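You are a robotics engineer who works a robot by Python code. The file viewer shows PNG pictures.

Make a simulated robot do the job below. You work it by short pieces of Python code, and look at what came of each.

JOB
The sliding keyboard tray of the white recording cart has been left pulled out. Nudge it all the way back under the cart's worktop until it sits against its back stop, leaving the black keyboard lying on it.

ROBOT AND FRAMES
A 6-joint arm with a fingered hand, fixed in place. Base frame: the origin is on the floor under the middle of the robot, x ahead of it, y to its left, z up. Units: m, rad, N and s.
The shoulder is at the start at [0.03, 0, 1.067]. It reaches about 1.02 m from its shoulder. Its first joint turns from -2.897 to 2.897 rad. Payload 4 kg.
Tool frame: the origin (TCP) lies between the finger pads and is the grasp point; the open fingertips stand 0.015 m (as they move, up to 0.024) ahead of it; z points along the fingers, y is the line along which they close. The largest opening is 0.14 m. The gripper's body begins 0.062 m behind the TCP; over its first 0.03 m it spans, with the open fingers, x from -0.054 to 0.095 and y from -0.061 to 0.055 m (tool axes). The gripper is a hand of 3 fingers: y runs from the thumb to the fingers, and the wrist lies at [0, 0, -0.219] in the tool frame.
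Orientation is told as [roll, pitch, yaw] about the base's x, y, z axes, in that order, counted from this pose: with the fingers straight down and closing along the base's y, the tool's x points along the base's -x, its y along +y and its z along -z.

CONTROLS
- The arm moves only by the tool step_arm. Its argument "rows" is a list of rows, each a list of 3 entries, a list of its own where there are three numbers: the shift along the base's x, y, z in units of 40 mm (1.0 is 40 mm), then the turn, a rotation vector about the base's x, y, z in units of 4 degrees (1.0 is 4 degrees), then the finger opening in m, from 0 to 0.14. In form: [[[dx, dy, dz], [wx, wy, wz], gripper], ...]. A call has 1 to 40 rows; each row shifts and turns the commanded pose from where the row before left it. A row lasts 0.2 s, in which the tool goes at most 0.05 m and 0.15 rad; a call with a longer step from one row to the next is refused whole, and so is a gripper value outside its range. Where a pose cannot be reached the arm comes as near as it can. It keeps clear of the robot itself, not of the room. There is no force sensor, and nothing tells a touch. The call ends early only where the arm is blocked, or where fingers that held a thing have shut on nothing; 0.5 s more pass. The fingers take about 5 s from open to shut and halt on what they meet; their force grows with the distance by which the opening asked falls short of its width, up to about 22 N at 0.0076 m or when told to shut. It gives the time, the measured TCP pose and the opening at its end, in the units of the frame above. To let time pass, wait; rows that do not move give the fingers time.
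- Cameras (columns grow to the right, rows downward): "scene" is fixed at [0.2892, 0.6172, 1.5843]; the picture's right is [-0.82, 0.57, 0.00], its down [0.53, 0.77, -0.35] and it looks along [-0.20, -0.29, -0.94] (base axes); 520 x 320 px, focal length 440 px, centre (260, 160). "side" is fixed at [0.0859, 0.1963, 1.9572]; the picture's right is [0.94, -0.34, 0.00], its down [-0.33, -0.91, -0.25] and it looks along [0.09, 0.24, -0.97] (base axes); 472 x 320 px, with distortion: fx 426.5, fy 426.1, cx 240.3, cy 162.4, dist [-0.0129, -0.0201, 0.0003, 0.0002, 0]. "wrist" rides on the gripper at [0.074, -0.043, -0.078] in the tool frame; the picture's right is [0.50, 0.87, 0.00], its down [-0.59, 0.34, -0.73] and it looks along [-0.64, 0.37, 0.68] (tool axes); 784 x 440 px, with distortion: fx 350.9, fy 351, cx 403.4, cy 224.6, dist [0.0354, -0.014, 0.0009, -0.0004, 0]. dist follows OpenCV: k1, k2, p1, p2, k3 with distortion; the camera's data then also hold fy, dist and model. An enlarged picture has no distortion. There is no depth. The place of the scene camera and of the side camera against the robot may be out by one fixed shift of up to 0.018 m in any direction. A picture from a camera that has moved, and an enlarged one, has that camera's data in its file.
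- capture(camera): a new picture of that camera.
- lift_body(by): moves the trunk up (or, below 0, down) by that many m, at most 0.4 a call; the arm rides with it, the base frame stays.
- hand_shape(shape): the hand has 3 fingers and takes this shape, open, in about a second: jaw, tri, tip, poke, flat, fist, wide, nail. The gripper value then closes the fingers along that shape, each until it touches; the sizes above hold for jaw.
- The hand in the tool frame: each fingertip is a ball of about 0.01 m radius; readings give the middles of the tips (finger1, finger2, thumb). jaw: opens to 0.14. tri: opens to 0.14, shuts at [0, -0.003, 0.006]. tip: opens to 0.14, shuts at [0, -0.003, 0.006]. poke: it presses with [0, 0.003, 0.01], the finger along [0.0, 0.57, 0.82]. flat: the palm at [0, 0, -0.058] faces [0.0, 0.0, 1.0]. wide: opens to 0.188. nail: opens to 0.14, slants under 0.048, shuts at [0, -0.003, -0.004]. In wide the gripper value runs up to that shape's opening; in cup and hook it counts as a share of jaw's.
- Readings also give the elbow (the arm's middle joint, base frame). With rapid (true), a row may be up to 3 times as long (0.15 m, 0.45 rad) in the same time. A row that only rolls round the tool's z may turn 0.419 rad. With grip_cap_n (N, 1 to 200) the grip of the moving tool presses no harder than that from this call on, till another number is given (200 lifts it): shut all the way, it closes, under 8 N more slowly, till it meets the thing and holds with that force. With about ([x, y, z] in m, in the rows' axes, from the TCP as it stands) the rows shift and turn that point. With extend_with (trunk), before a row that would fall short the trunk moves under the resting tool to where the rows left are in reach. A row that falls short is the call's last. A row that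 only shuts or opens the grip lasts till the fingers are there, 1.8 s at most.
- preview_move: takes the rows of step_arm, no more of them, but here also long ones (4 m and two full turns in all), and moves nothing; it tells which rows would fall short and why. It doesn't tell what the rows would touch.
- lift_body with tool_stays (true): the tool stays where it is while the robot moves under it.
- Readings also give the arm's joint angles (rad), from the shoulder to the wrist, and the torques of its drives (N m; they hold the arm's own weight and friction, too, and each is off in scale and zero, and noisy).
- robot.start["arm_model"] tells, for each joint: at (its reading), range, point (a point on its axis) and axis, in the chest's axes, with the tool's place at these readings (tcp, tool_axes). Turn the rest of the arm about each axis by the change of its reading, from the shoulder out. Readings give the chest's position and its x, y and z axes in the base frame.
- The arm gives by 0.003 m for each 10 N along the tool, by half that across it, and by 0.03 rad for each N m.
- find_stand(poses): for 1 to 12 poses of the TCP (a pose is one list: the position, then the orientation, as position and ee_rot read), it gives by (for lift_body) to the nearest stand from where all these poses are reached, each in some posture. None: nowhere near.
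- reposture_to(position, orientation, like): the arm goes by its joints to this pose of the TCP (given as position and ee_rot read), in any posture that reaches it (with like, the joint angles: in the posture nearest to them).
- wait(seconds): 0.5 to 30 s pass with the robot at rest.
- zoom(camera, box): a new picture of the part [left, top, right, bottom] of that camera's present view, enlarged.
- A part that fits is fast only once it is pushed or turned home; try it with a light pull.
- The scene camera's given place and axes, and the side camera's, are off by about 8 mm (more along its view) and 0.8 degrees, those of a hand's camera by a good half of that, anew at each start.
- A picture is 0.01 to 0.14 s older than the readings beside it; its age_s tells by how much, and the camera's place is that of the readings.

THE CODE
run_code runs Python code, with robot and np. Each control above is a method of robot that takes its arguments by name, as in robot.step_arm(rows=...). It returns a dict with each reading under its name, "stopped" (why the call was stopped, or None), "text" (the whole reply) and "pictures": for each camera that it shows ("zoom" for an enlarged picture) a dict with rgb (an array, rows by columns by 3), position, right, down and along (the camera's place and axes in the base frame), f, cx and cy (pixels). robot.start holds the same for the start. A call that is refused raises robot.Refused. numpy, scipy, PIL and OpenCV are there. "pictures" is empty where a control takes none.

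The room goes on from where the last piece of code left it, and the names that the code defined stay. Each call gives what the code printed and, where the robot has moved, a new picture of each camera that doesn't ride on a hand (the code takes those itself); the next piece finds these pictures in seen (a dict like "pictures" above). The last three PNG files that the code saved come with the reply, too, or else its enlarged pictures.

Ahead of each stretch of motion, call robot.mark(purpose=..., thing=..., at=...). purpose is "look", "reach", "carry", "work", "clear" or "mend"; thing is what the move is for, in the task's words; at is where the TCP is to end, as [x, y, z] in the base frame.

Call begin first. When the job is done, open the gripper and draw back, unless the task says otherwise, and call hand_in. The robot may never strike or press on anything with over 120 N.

Request:
begin()

```text
The code runs in /workdir/runs/start0.
time_s: 0.0
position: [0.0685, 0.4138, 0.9838]
ee_rot: [0.0, 0.0, 0.0]
width: 0.1399
shape: jaw
fingertips: [[0.0695, 0.0395, 0.0058], [-0.0705, 0.0401, 0.0059], [0.0002, -0.0796, 0.0055]]
joint angles: [-1.477, 0.173, 0.0, 2.29, 0.0, 1.571, -0.094]
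joint torques: [-0.29, -12.08, -0.1, -9.87, 0.04, 0.15, 0.03]
elbow: [0.0358, 0.0608, 1.4251]
trunk travel left (down, up): [-0.066, 0.524]
chest position: [0.0006, -0.0009, 1.0658]
chest axes: [[1.0, 0.0, 0.0], [0.0, 1.0, -0.0002], [0.0, 0.0002, 1.0]]
at 0 s; pictures: scene, side
```

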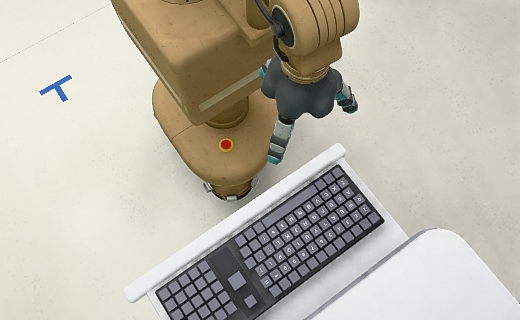

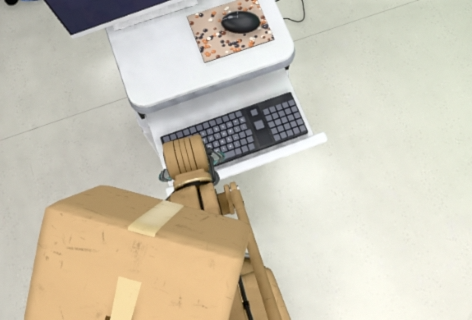

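```python
from PIL import Image
import cv2
print(robot.start.keys())
print(robot.start['arm_model'])
P={}
for c in ['scene','side','wrist']:
    r=robot.capture(camera=c)
    p=r['pictures'][c]; P[c]=p
    print(c,{k:v for k,v in p.items() if k!='rgb'})
    im=Image.fromarray(p['rgb']); s=3 if c!='wrist' else 2
    im.resize((im.width*s,im.height*s),Image.LANCZOS).save(f'{c}0.png')
```

```text
dict_keys(['stopped', 'text', 'time_s', 'position', 'ee_rot', 'width', 'shape', 'fingertips', 'joint angles', 'joint torques', 'elbow', 'trunk travel left (down, up)', 'chest position', 'chest axes', 'pictures', 'arm_model'])
{'at': [-1.47655, 0.17209, 0.0, 2.29057, 0.00052, 1.5701, -0.09477], 'range': [[-2.86234, 2.86234], [-0.90757, 1.46608], [0.0, 0.0], [0.48869, 2.9147], [-2.86234, 2.86234], [-2.00713, 2.00713], [-3.00197, 3.00197]], 'point': [[0.03, -0.0002, -0.1654], [0.03, -0.0002, 0.0002], [0.0317, 0.0184, 0.1078], [0.0358, 0.0618, 0.3589], [0.0596, 0.3133, 0.1374], [0.069, 0.4129, 0.1375], [0.069, 0.413, 0.0725]], 'axis': [[0.0, 0.0002, -1.0], [0.0, 0.0, 0.0], [0.0, 0.0, 0.0], [0.0, 0.0, 0.0], [0.0942, 0.9956, 0.0002], [-0.9956, 0.0942, 0.0005], [-0.0004, 0.001, -1.0]], 'slides': [False, False, False, False, False, False, False], 'tcp': [0.0689, 0.4131, -0.0816], 'tool_axes': [[-1.0, -0.0005, 0.0004], [-0.0005, 1.0, 0.001], [-0.0004, 0.001, -1.0]]}
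scene {'position': array([0.2892, 0.6172, 1.5843]), 'right': array([-0.8224,  0.5689,  0.    ]), 'down': array([ 0.533 ,  0.7706, -0.3495]), 'along': array([-0.1988, -0.2874, -0.9369]), 'f': 439.6, 'cx': 260.0, 'cy': 160.0, 'age_s': 0.046}
side {'position': array([0.0859, 0.1963, 1.9572]), 'right': array([ 0.9397, -0.3419,  0.    ]), 'down': array([-0.331 , -0.9097, -0.2508]), 'along': array([ 0.0858,  0.2357, -0.968 ]), 'f': 426.5, 'cx': 240.3, 'cy': 162.4, 'fy': 426.1, 'dist': array([-0.0129, -0.0201,  0.0003,  0.0002,  0.    ]), 'model': 'radial', 'age_s': 0.046}
wrist {'position': array([-0.0055,  0.3696,  1.0621]), 'right': array([-5.001e-01,  8.660e-01,  7.000e-04]), 'down': array([0.5875, 0.3386, 0.735 ]), 'along': array([ 0.6362,  0.368 , -0.6781]), 'f': 350.9, 'cx': 403.4, 'cy': 224.6, 'fy': 351.0, 'dist': array([ 0.0354, -0.014 ,  0.0009, -0.0004,  0.    ]), 'model': 'radial', 'age_s': 0.024}
at 0 s; pictures: scene0.png, side0.png, wrist0.png
```

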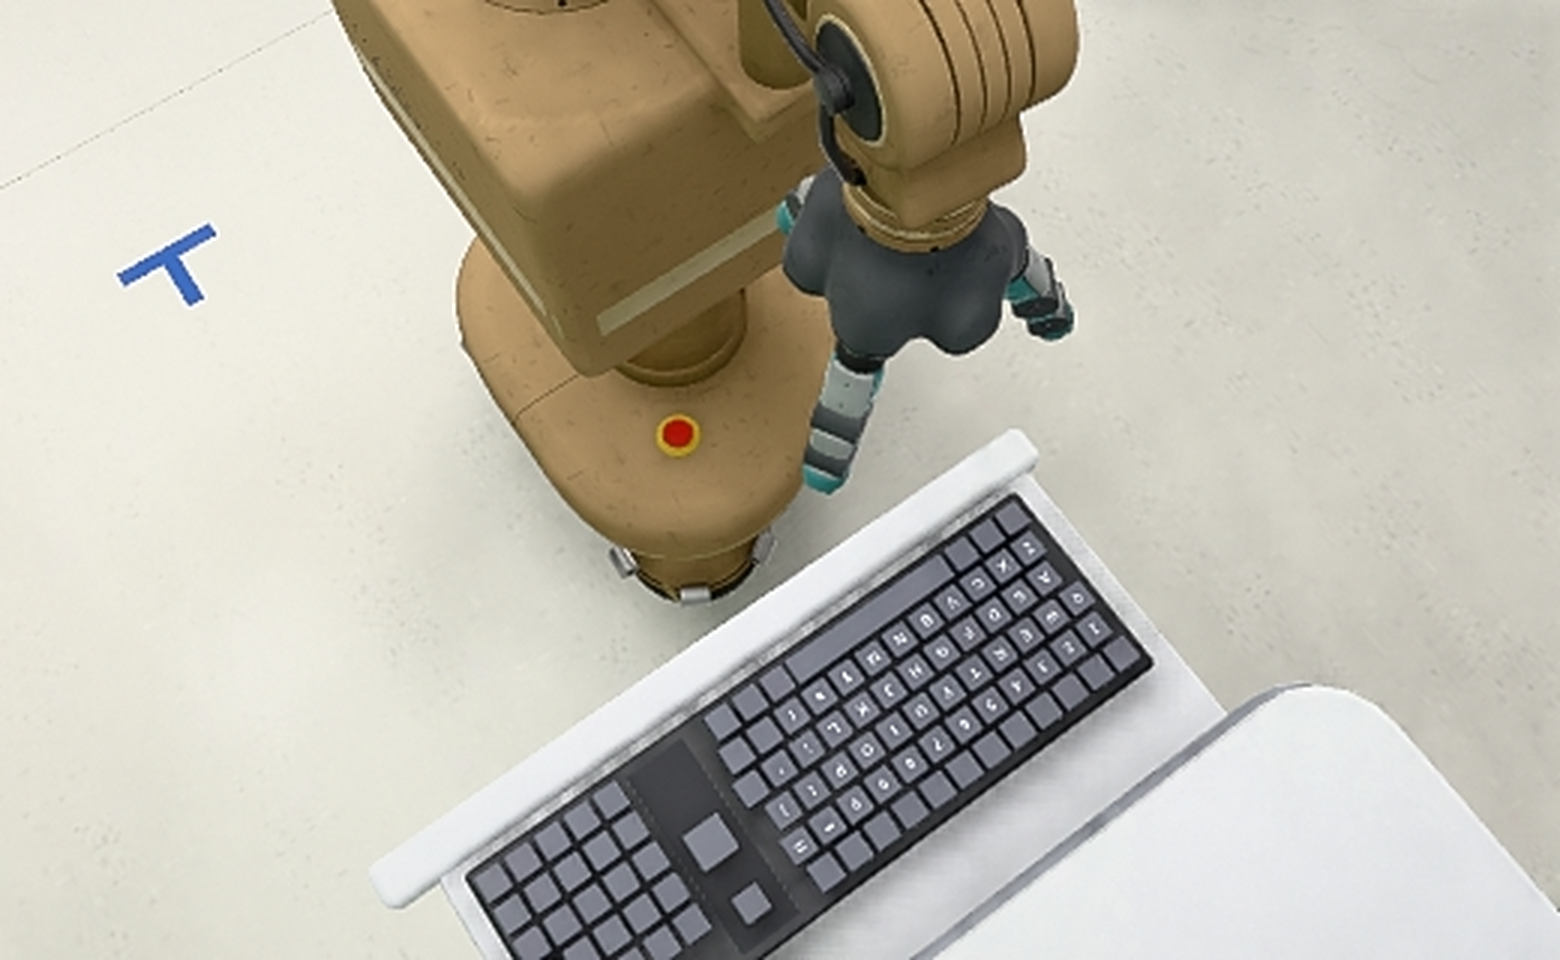

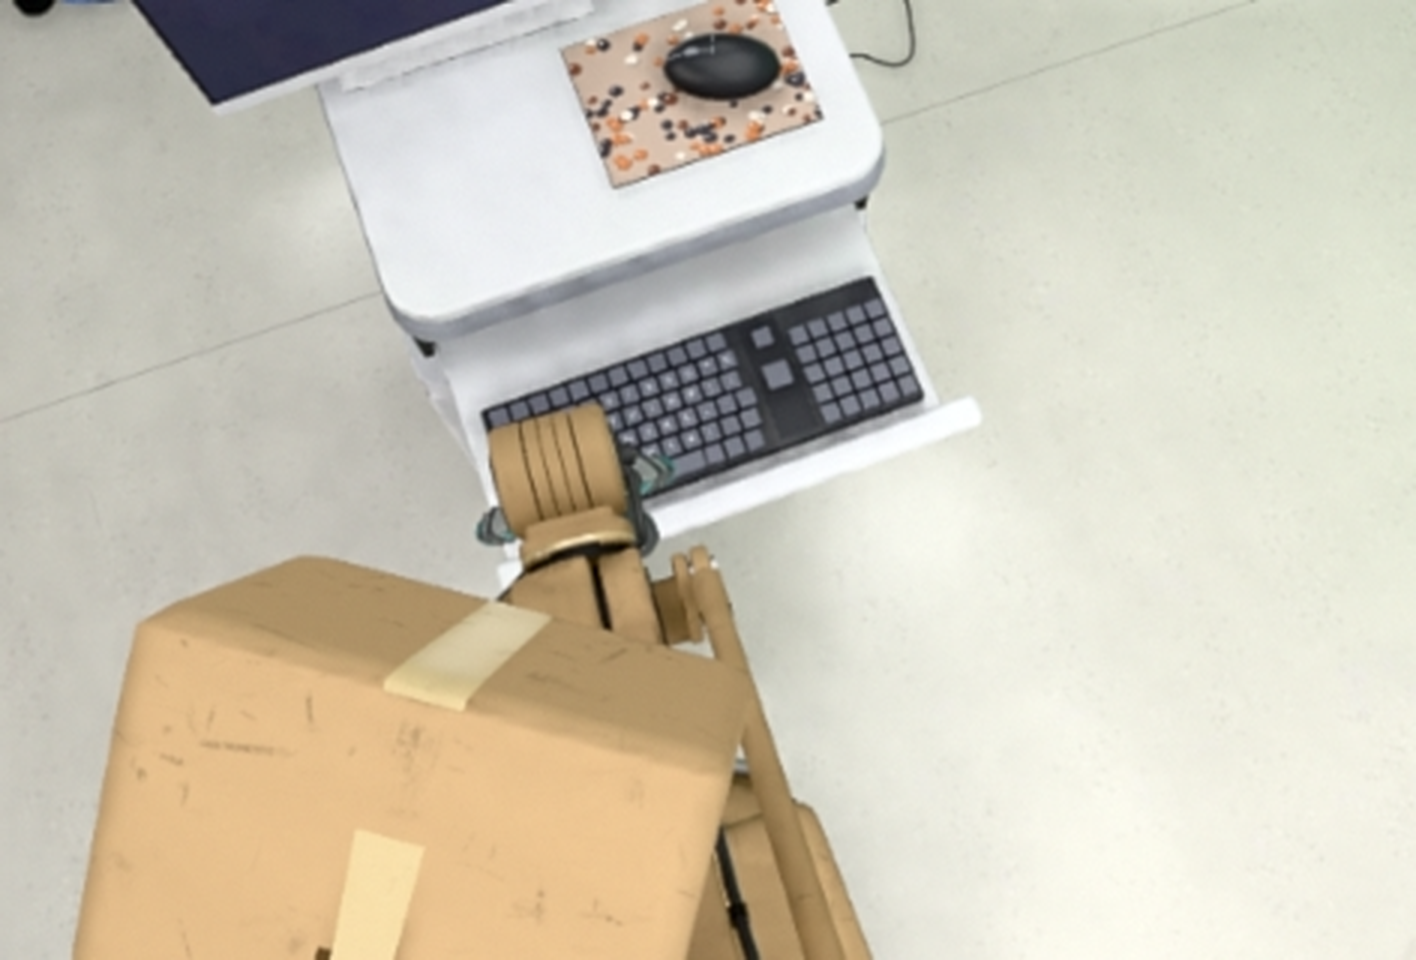

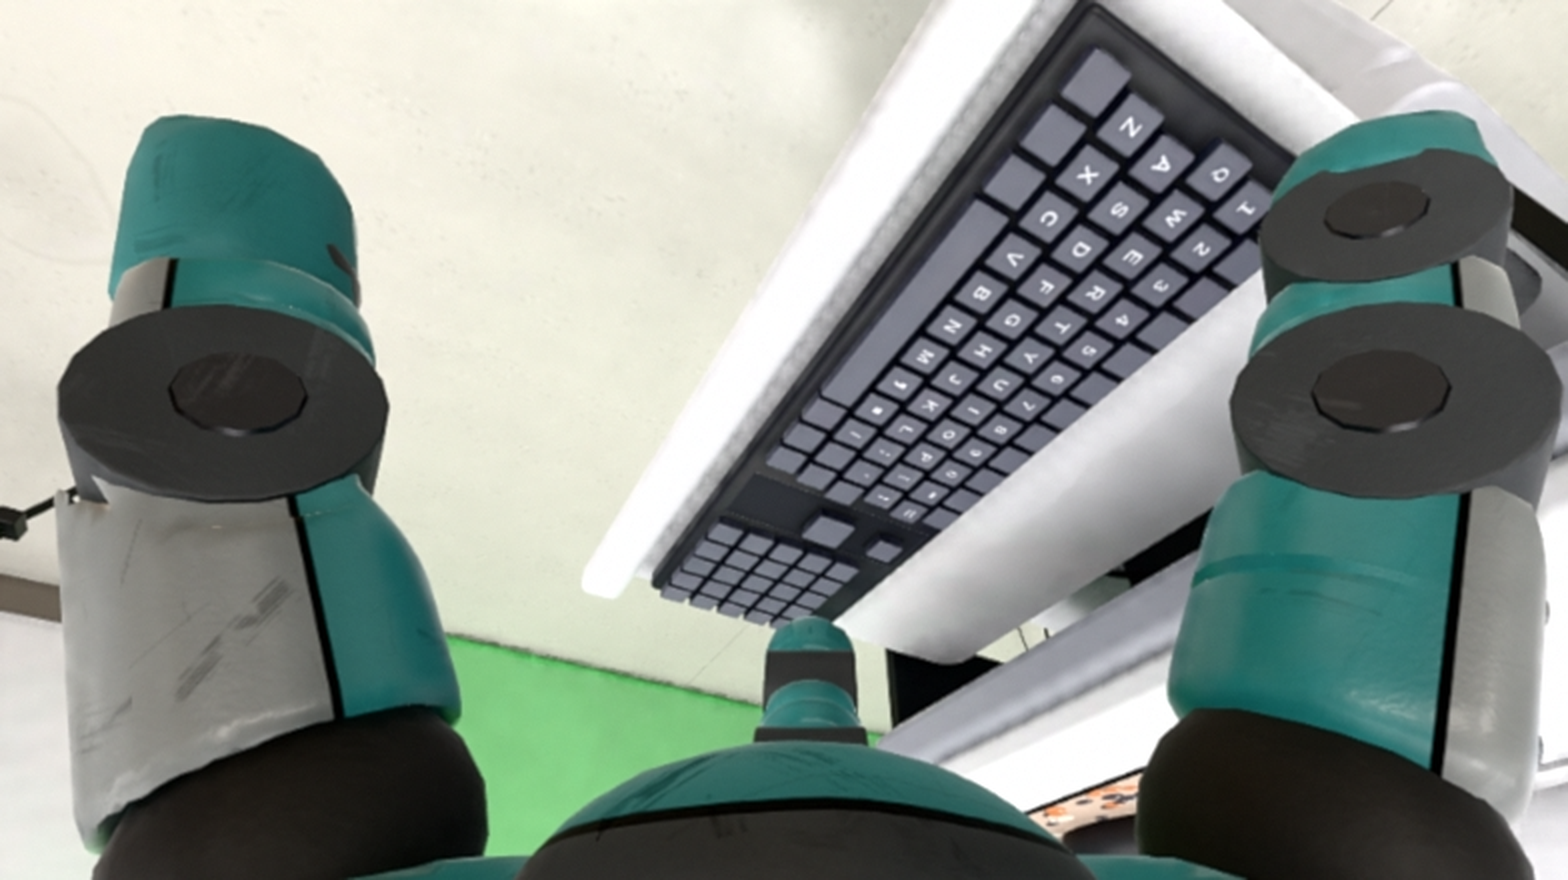

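```python
Z={}
def zoom(c,box,name):
    r=robot.zoom(camera=c,box=box); p=r['pictures']['zoom']; Z[name]=p
    Image.fromarray(p['rgb']).save(name+'.png')
    print(name,p['rgb'].shape,{k:v for k,v in p.items() if k!='rgb'})
    return p
zoom('side',[240,50,350,160],'sideR')
zoom('scene',[110,220,220,320],'sceneR')
zoom('wrist',[270,220,520,380],'wristR')
```

```text
sideR (319, 472, 3) {'position': array([0.0859, 0.1963, 1.9572]), 'right': array([ 0.9397, -0.3419,  0.    ]), 'down': array([-0.331 , -0.9097, -0.2508]), 'along': array([ 0.0858,  0.2357, -0.968 ]), 'f': 1231.9, 'cx': 77.6, 'cy': 325.7, 'age_s': 0.046}
sceneR (320, 520, 3) {'position': array([0.2892, 0.6172, 1.5843]), 'right': array([-0.8224,  0.5689,  0.    ]), 'down': array([ 0.533 ,  0.7706, -0.3495]), 'along': array([-0.1988, -0.2874, -0.9369]), 'f': 1406.7, 'cx': 564.0, 'cy': -192.0, 'age_s': 0.046}
wristR (443, 784, 3) {'position': array([-0.0055,  0.3696,  1.0621]), 'right': array([-5.001e-01,  8.660e-01,  7.000e-04]), 'down': array([0.5875, 0.3386, 0.735 ]), 'along': array([ 0.6362,  0.368 , -0.6781]), 'f': 979.7, 'cx': 415.0, 'cy': 12.8, 'age_s': 0.024}
at 0 s; pictures: sideR.png, sceneR.png, wristR.png
```

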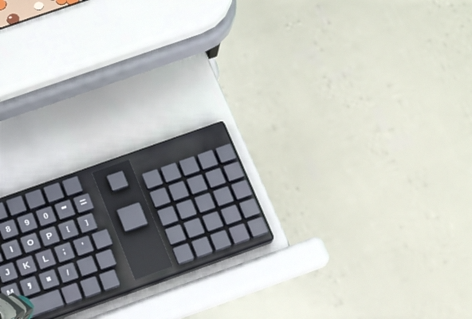

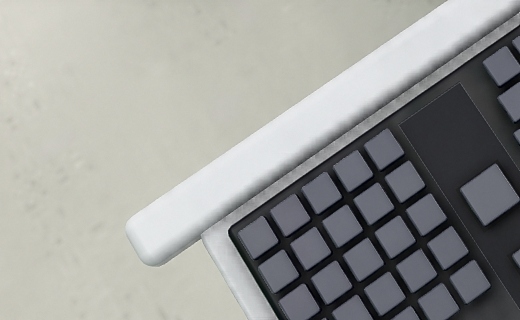

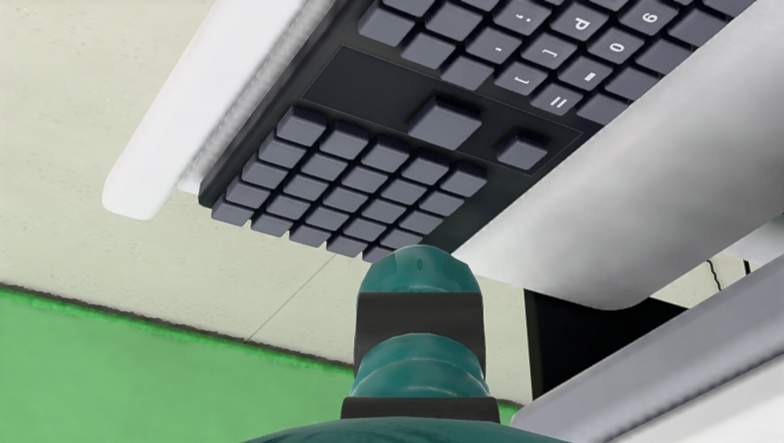

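```python
def ray(p,u,v):
    fy=p.get('fy',p['f'])
    if 'dist' in p:
        K=np.array([[p['f'],0,p['cx']],[0,fy,p['cy']],[0,0,1.]])
        x,y=cv2.undistortPoints(np.array([[[u,v]]],float),K,np.array(p['dist'],float))[0,0]
    else: x,y=(u-p['cx'])/p['f'],(v-p['cy'])/fy
    d=x*p['right']+y*p['down']+p['along']; return np.array(p['position']),d/np.linalg.norm(d)
def tri(*obs):
    A=np.zeros((3,3));b=np.zeros(3);R=[ray(*o) for o in obs]
    for o,d in R:
        M=np.eye(3)-np.outer(d,d);A+=M;b+=M@o
    X=np.linalg.solve(A,b)
    return X.round(4),[round(float(np.linalg.norm(np.cross(X-o,d))),4) for o,d in R]
def onz(p,u,v,z):
    o,d=ray(p,u,v); return (o+d*(z-o[2])/d[2]).round(4)
def proj(p,X):
    X=np.atleast_2d(X)-p['position']
    c=np.stack([X@p['right'],X@p['down'],X@p['along']],1)
    K=np.array([[p['f'],0,p['cx']],[0,p.get('fy',p['f']),p['cy']],[0,0,1.]])
    return cv2.projectPoints(c,np.zeros(3),np.zeros(3),K,np.array(p.get('dist',np.zeros(5)),float))[0][:,0]
a,b,c=Z['sideR'],Z['sceneR'],Z['wristR']
for n,(pa,pb,pc) in {'bigkey':((132,216),(490,194),(446,124)),'num_fl':((183,252),(385,148),(299,125)),'num_fr':((257,226),(258,237),(231,212)),'lipend':((318,252),(148,240),(130,200))}.items():
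    print(n,tri((a,*pa),(b,*pb),(c,*pc)),tri((a,*pa),(b,*pb)),tri((b,*pb),(c,*pc)),tri((a,*pa),(c,*pc)))
S,W,D=P['scene'],P['wrist'],P['side']
for n,(ps,pw) in {'Z':((1030,548),(1130,127)),'Q':((1078,597),(1219,174)),'B':((927,620),(981,293)),'M':((873,658),(924,356))}.items():
    print(n,tri((S,ps[0]/3,ps[1]/3),(W,pw[0]/2,pw[1]/2)))
zoom('side',[110,60,230,200],'sideL')
zoom('scene',[300,130,520,320],'sceneL')
zoom('side',[220,0,340,110],'sideT')
```

```text
bigkey (array([0.2769, 0.5477, 0.8229]), [0.0105, 0.0101, 0.0041]) (array([0.2757, 0.5453, 0.8543]), [0.0075, 0.0075]) (array([0.2792, 0.5431, 0.8188]), [0.0053, 0.0053]) (array([0.2768, 0.5543, 0.8172]), [0.0057, 0.0057])
num_fl (array([0.3099, 0.4963, 0.822 ]), [0.0108, 0.0099, 0.0048]) (array([0.3075, 0.4958, 0.8553]), [0.0069, 0.0069]) (array([0.3129, 0.4913, 0.8168]), [0.005, 0.005]) (array([0.3095, 0.5019, 0.8172]), [0.0064, 0.0064])
num_fr (array([0.3876, 0.4971, 0.8224]), [0.0102, 0.0101, 0.0045]) (array([0.3823, 0.4963, 0.8563]), [0.0067, 0.0067]) (array([0.3918, 0.4925, 0.8173]), [0.0052, 0.0052]) (array([0.3862, 0.502 , 0.819 ]), [0.0059, 0.0059])
lipend (array([0.4402, 0.46  , 0.7984]), [0.0084, 0.0091, 0.0039]) (array([0.4342, 0.4601, 0.8278]), [0.0058, 0.0058]) (array([0.4449, 0.456 , 0.7933]), [0.0048, 0.0048]) (array([0.4381, 0.4638, 0.796 ]), [0.0046, 0.0046])
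Z (array([0.0287, 0.5079, 0.8299]), [0.0022, 0.0022])
Q (array([0.0245, 0.5473, 0.8292]), [0.0016, 0.0016])
B (array([0.1043, 0.5091, 0.8262]), [0.0038, 0.0038])
M (array([0.1433, 0.5098, 0.824 ]), [0.0045, 0.0045])
sideL (319, 472, 3) {'position': array([0.0859, 0.1963, 1.9572]), 'right': array([ 0.9397, -0.3419,  0.    ]), 'down': array([-0.331 , -0.9097, -0.2508]), 'along': array([ 0.0858,  0.2357, -0.968 ]), 'f': 968.5, 'cx': 395.9, 'cy': 233.3, 'age_s': 0.046}
sceneL (320, 520, 3) {'position': array([0.2892, 0.6172, 1.5843]), 'right': array([-0.8224,  0.5689,  0.    ]), 'down': array([ 0.533 ,  0.7706, -0.3495]), 'along': array([-0.1988, -0.2874, -0.9369]), 'f': 740.4, 'cx': 82.1, 'cy': 50.5, 'age_s': 0.046}
sideT (319, 472, 3) {'position': array([0.0859, 0.1963, 1.9572]), 'right': array([ 0.9397, -0.3419,  0.    ]), 'down': array([-0.331 , -0.9097, -0.2508]), 'along': array([ 0.0858,  0.2357, -0.968 ]), 'f': 1229.2, 'cx': 121.2, 'cy': 470.1, 'age_s': 0.046}
at 0 s; pictures: sideL.png, sceneL.png, sideT.png
```

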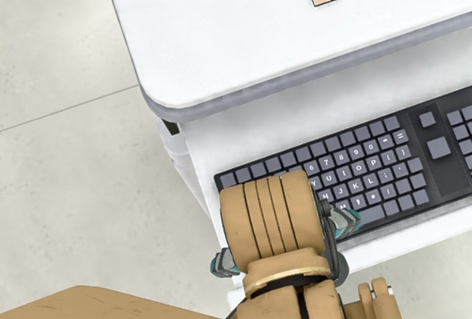

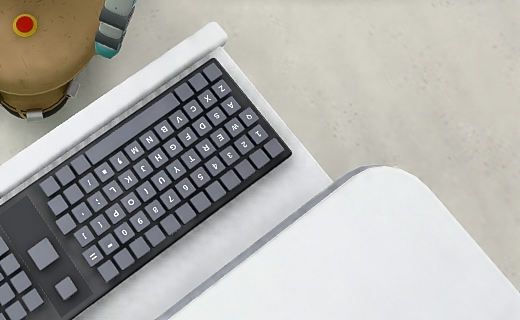

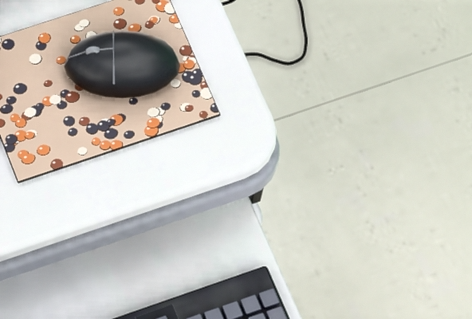

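```python
def zoom2(c,box,name,s=2):
    p=robot.zoom(camera=c,box=box)['pictures']['zoom']
    q=dict(p); im=Image.fromarray(p['rgb']); im=im.resize((im.width*s,im.height*s),Image.LANCZOS)
    q['rgb']=np.array(im); q['f']=p['f']*s; q['cx']=p['cx']*s; q['cy']=p['cy']*s
    Z[name]=q; im.save(name+'.png'); print(name,im.size); return q
zoom2('side',[275,110,345,160],'a1',3)
zoom2('scene',[115,270,195,320],'b1',3)
zoom2('wrist',[275,240,385,320],'c1',2)
```

```text
a1 (1416, 957)
b1 (1560, 960)
c1 (1568, 886)
at 0 s; pictures: a1.png, b1.png, c1.png
```

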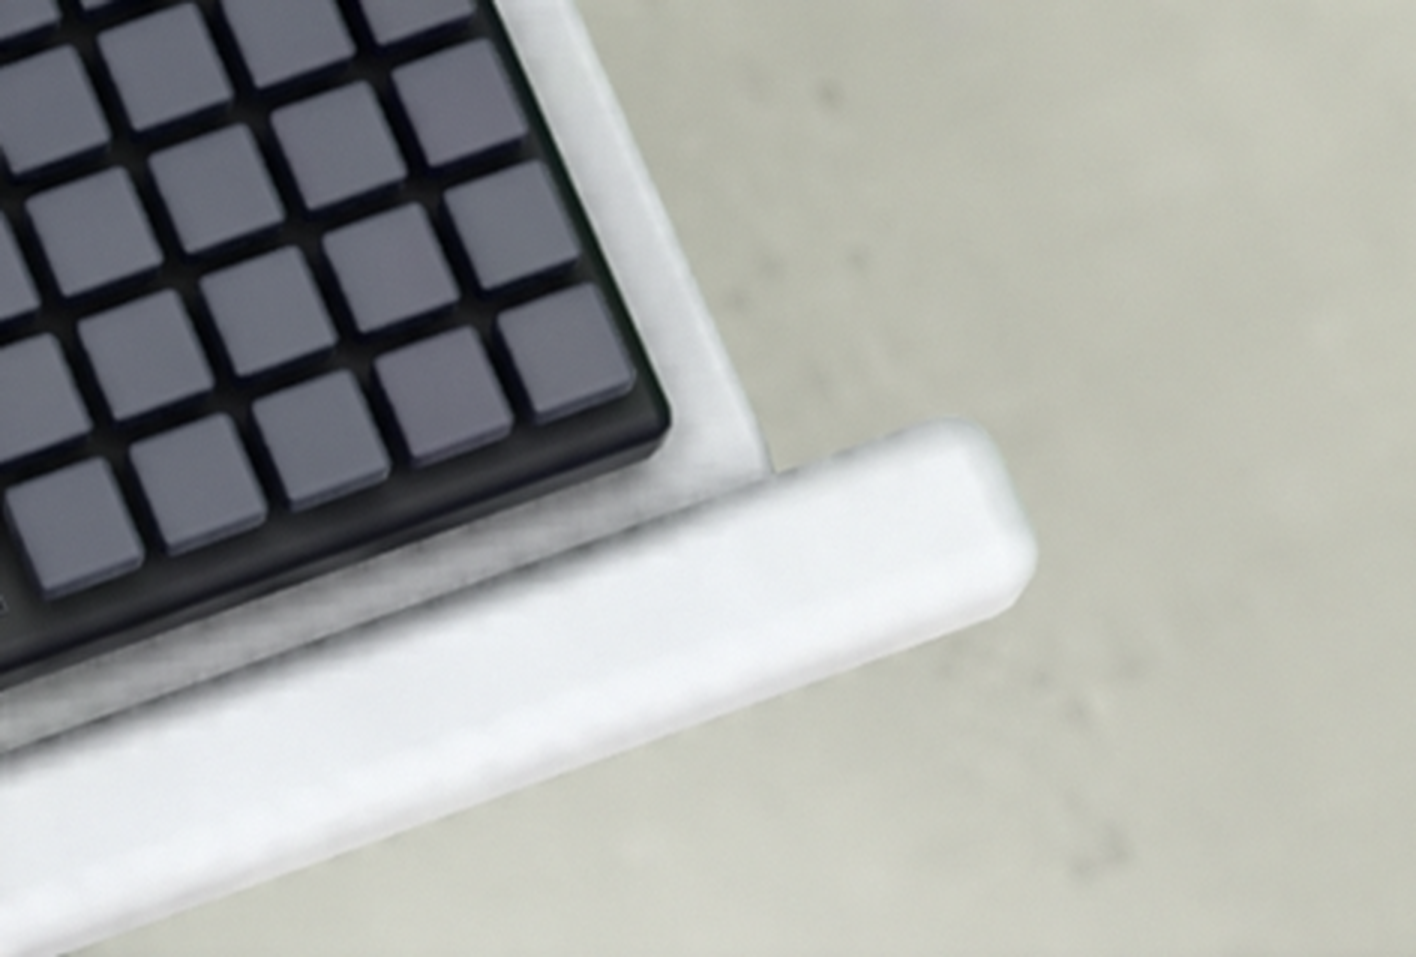

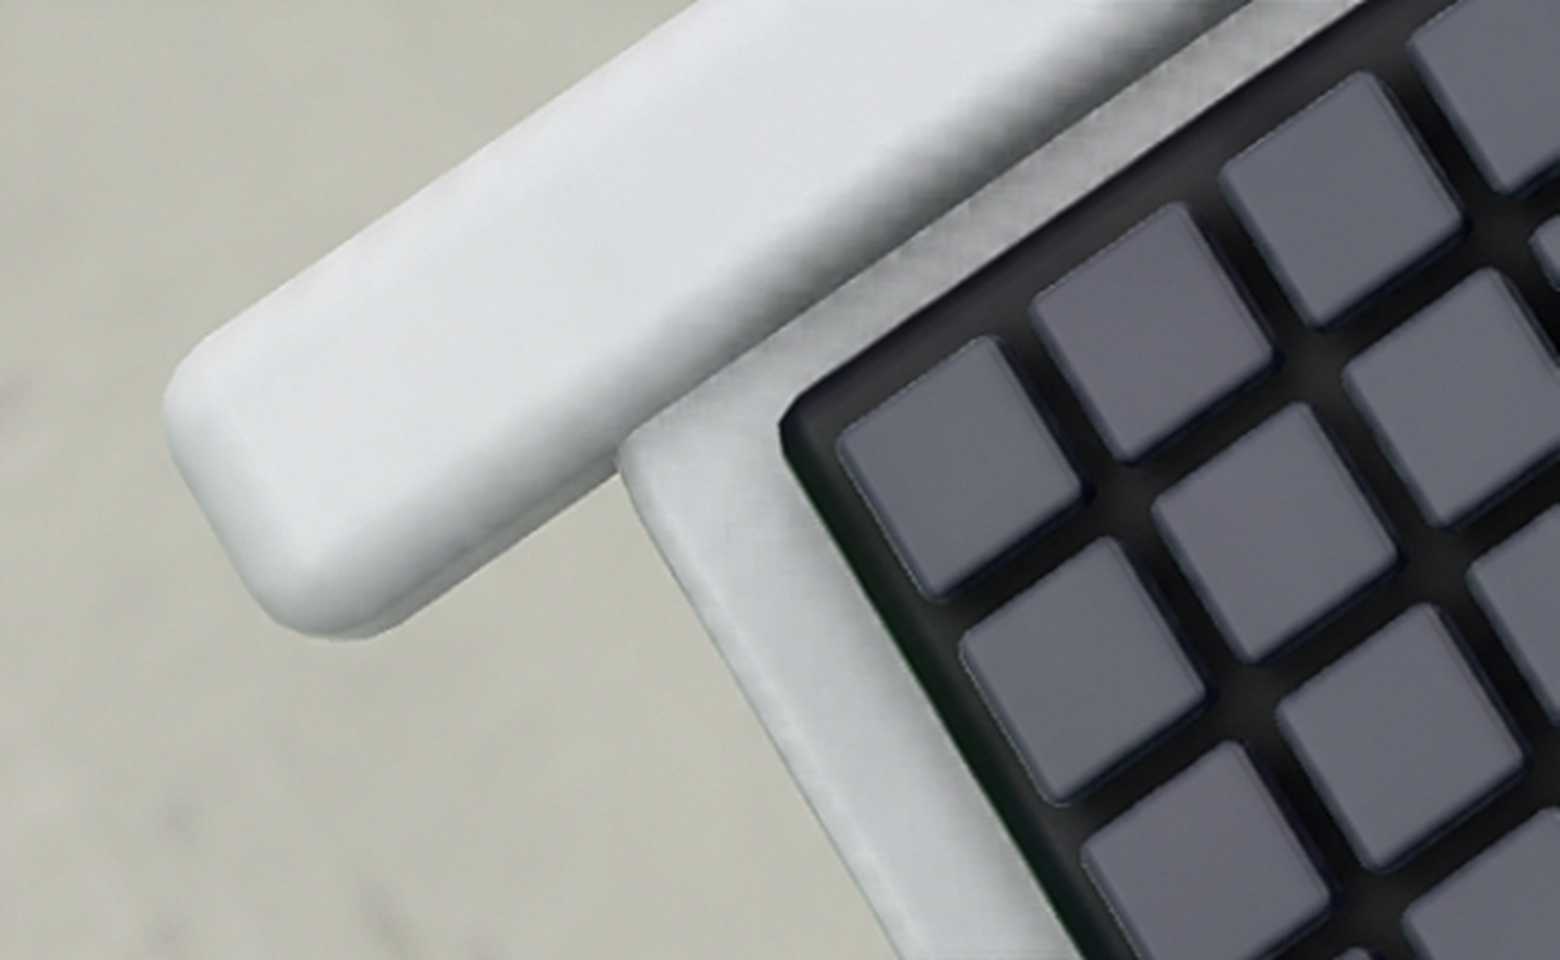

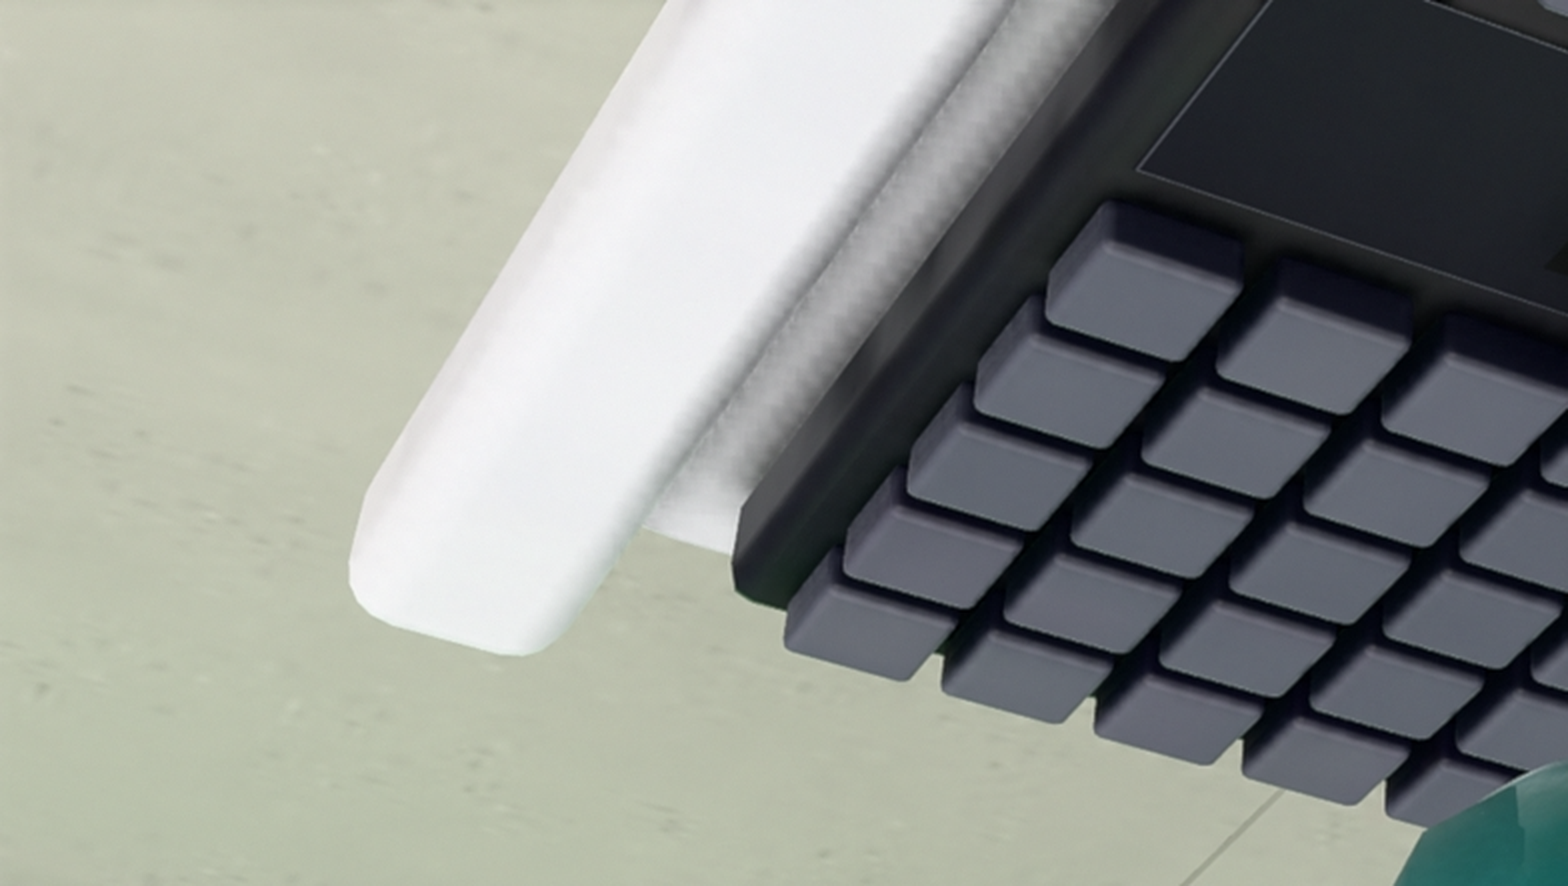

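```python
zoom2('side',[190,95,290,165],'a2',3)
zoom2('scene',[305,135,385,185],'b2',3)
zoom2('wrist',[330,0,680,280],'c2',2)
```

```text
a2 (1416, 957)
b2 (1560, 960)
c2 (1568, 886)
at 0 s; pictures: a2.png, b2.png, c2.png
```

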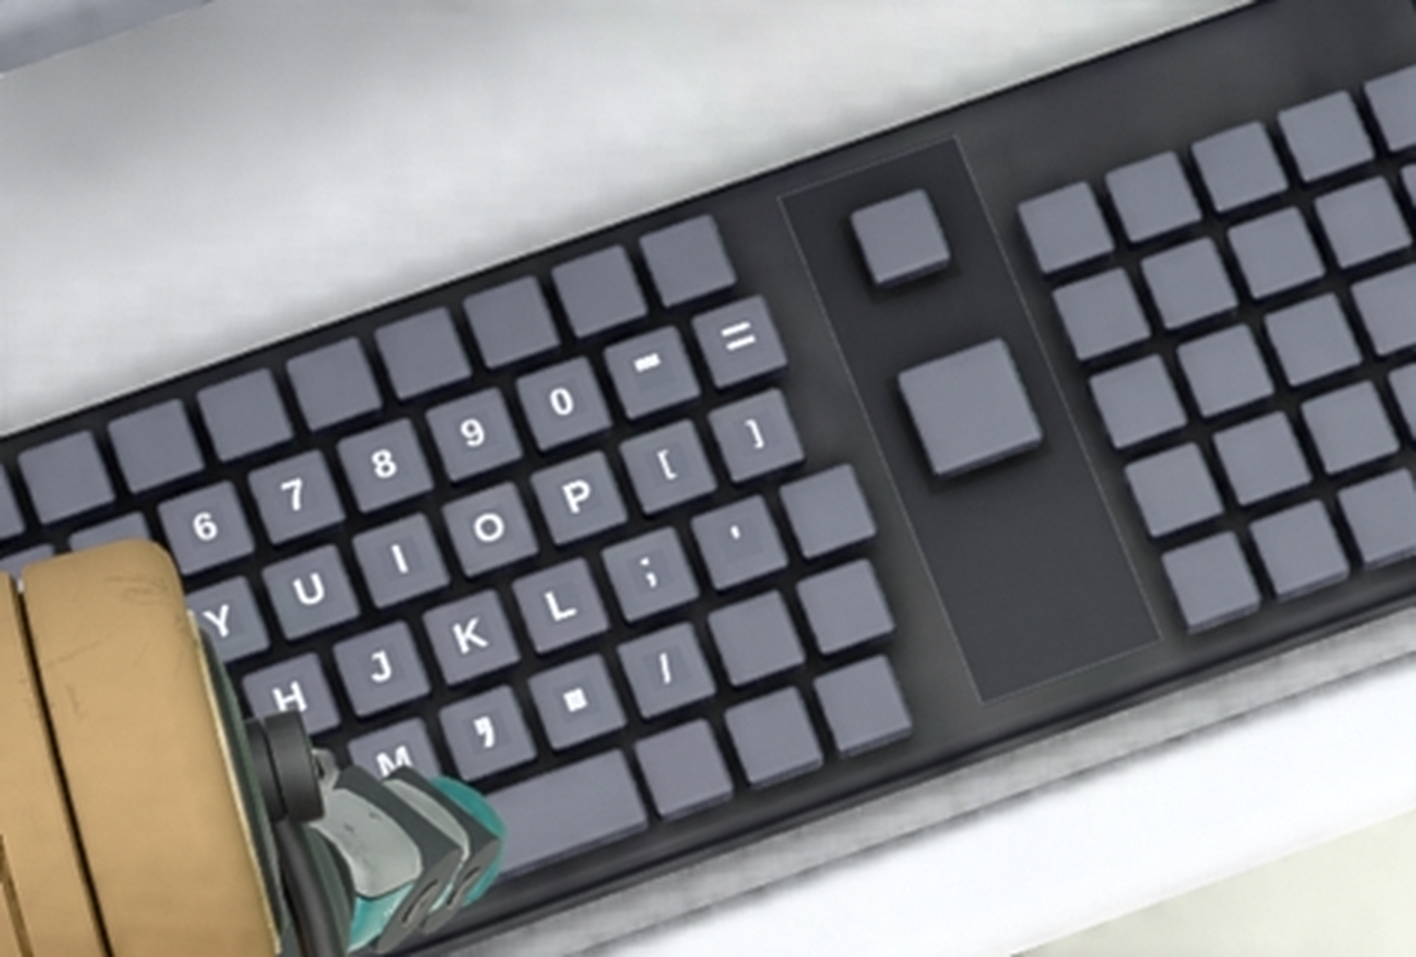

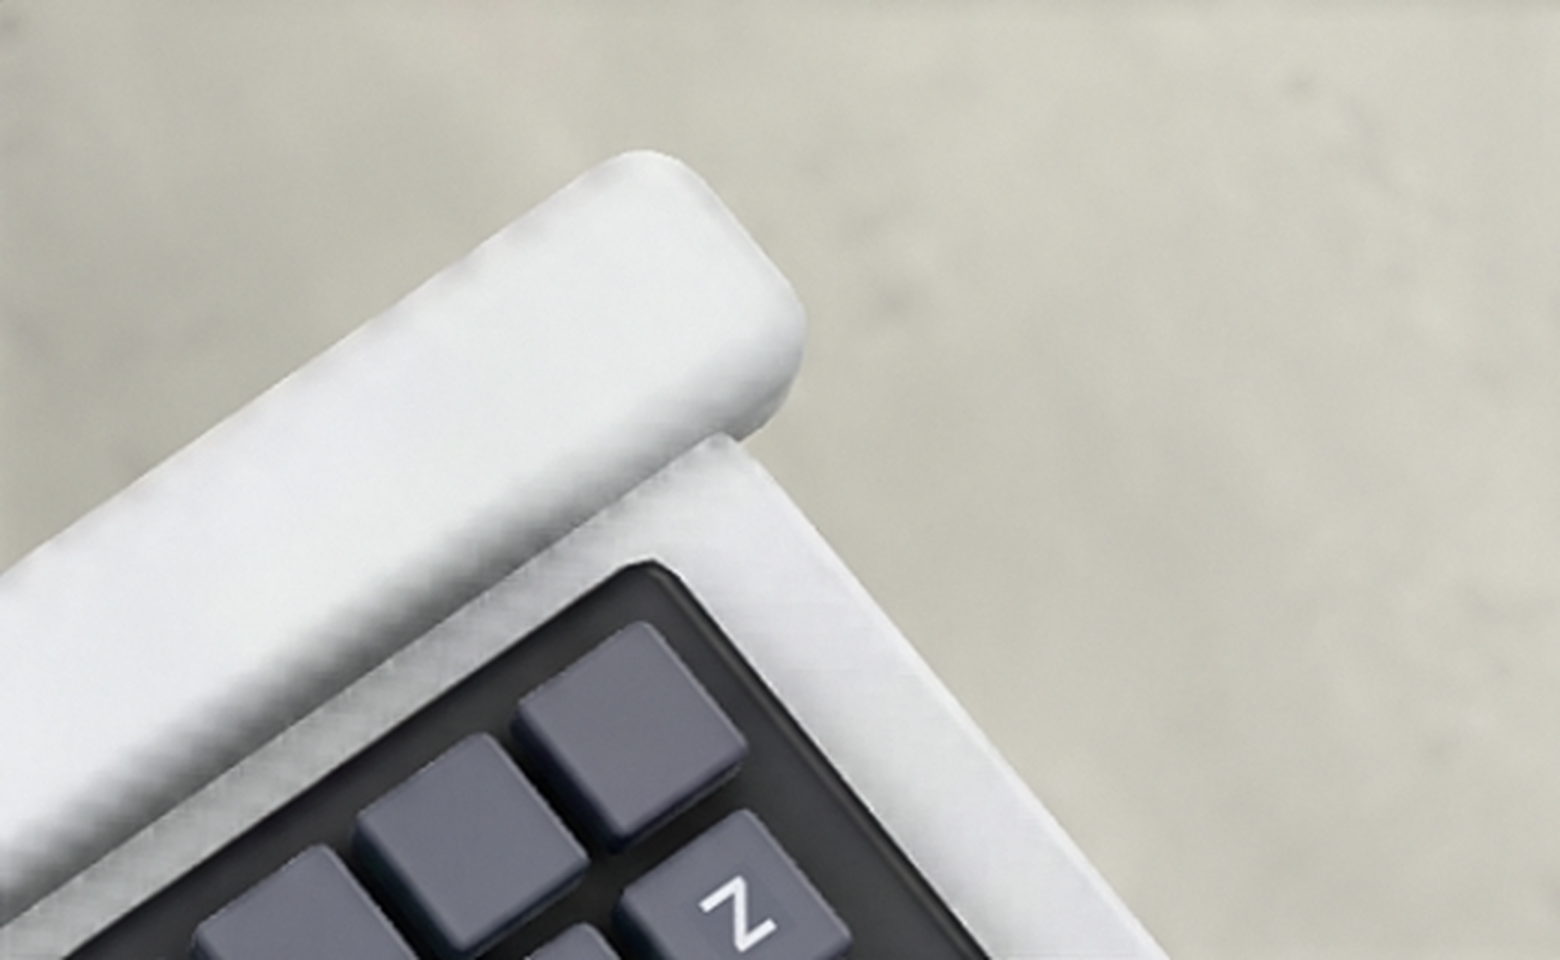

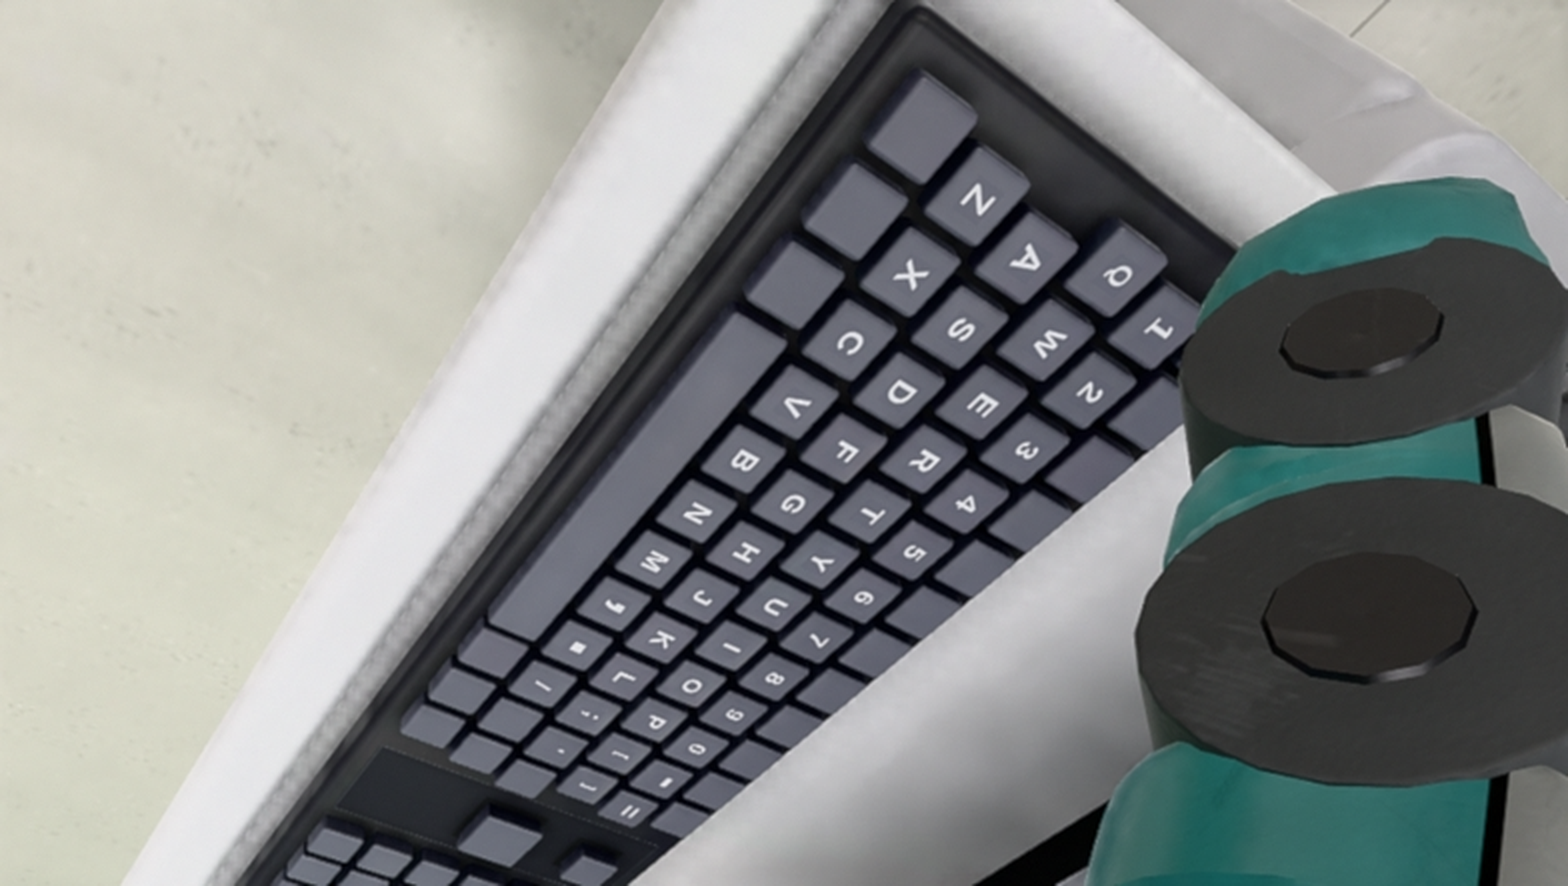

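```python
zoom2('scene',[200,160,400,320],'b3',3)
zoom2('scene',[240,50,380,175],'b4',3)
zoom2('side',[150,130,240,200],'a3',3)
from scipy.spatial.transform import Rotation as Rot
R0=np.diag([-1.,1,-1])
def toolR(r): return Rot.from_euler('xyz',r['ee_rot']).as_matrix()@R0
st=robot.start
tips=np.array(st['position'])+np.array(st['fingertips'])@toolR(st).T
print(tips); print(proj(Z['b4'],tips)); print(proj(Z['a3'],tips))
```

```text
b3 (1560, 960)
b4 (1560, 960)
a3 (1416, 957)
[[-0.001   0.4533  0.978 ]
 [ 0.139   0.4539  0.9779]
 [ 0.0683  0.3342  0.9783]]
[[1125.68334089  498.18711956]
 [ 556.3119875   876.42578801]
 [ 496.6972172   240.58873276]]
[[ 341.53063958  678.37546232]
 [1107.224887    406.60988813]
 [ 947.87683115 1190.80846412]]
at 0 s; pictures: b3.png, b4.png, a3.png
```

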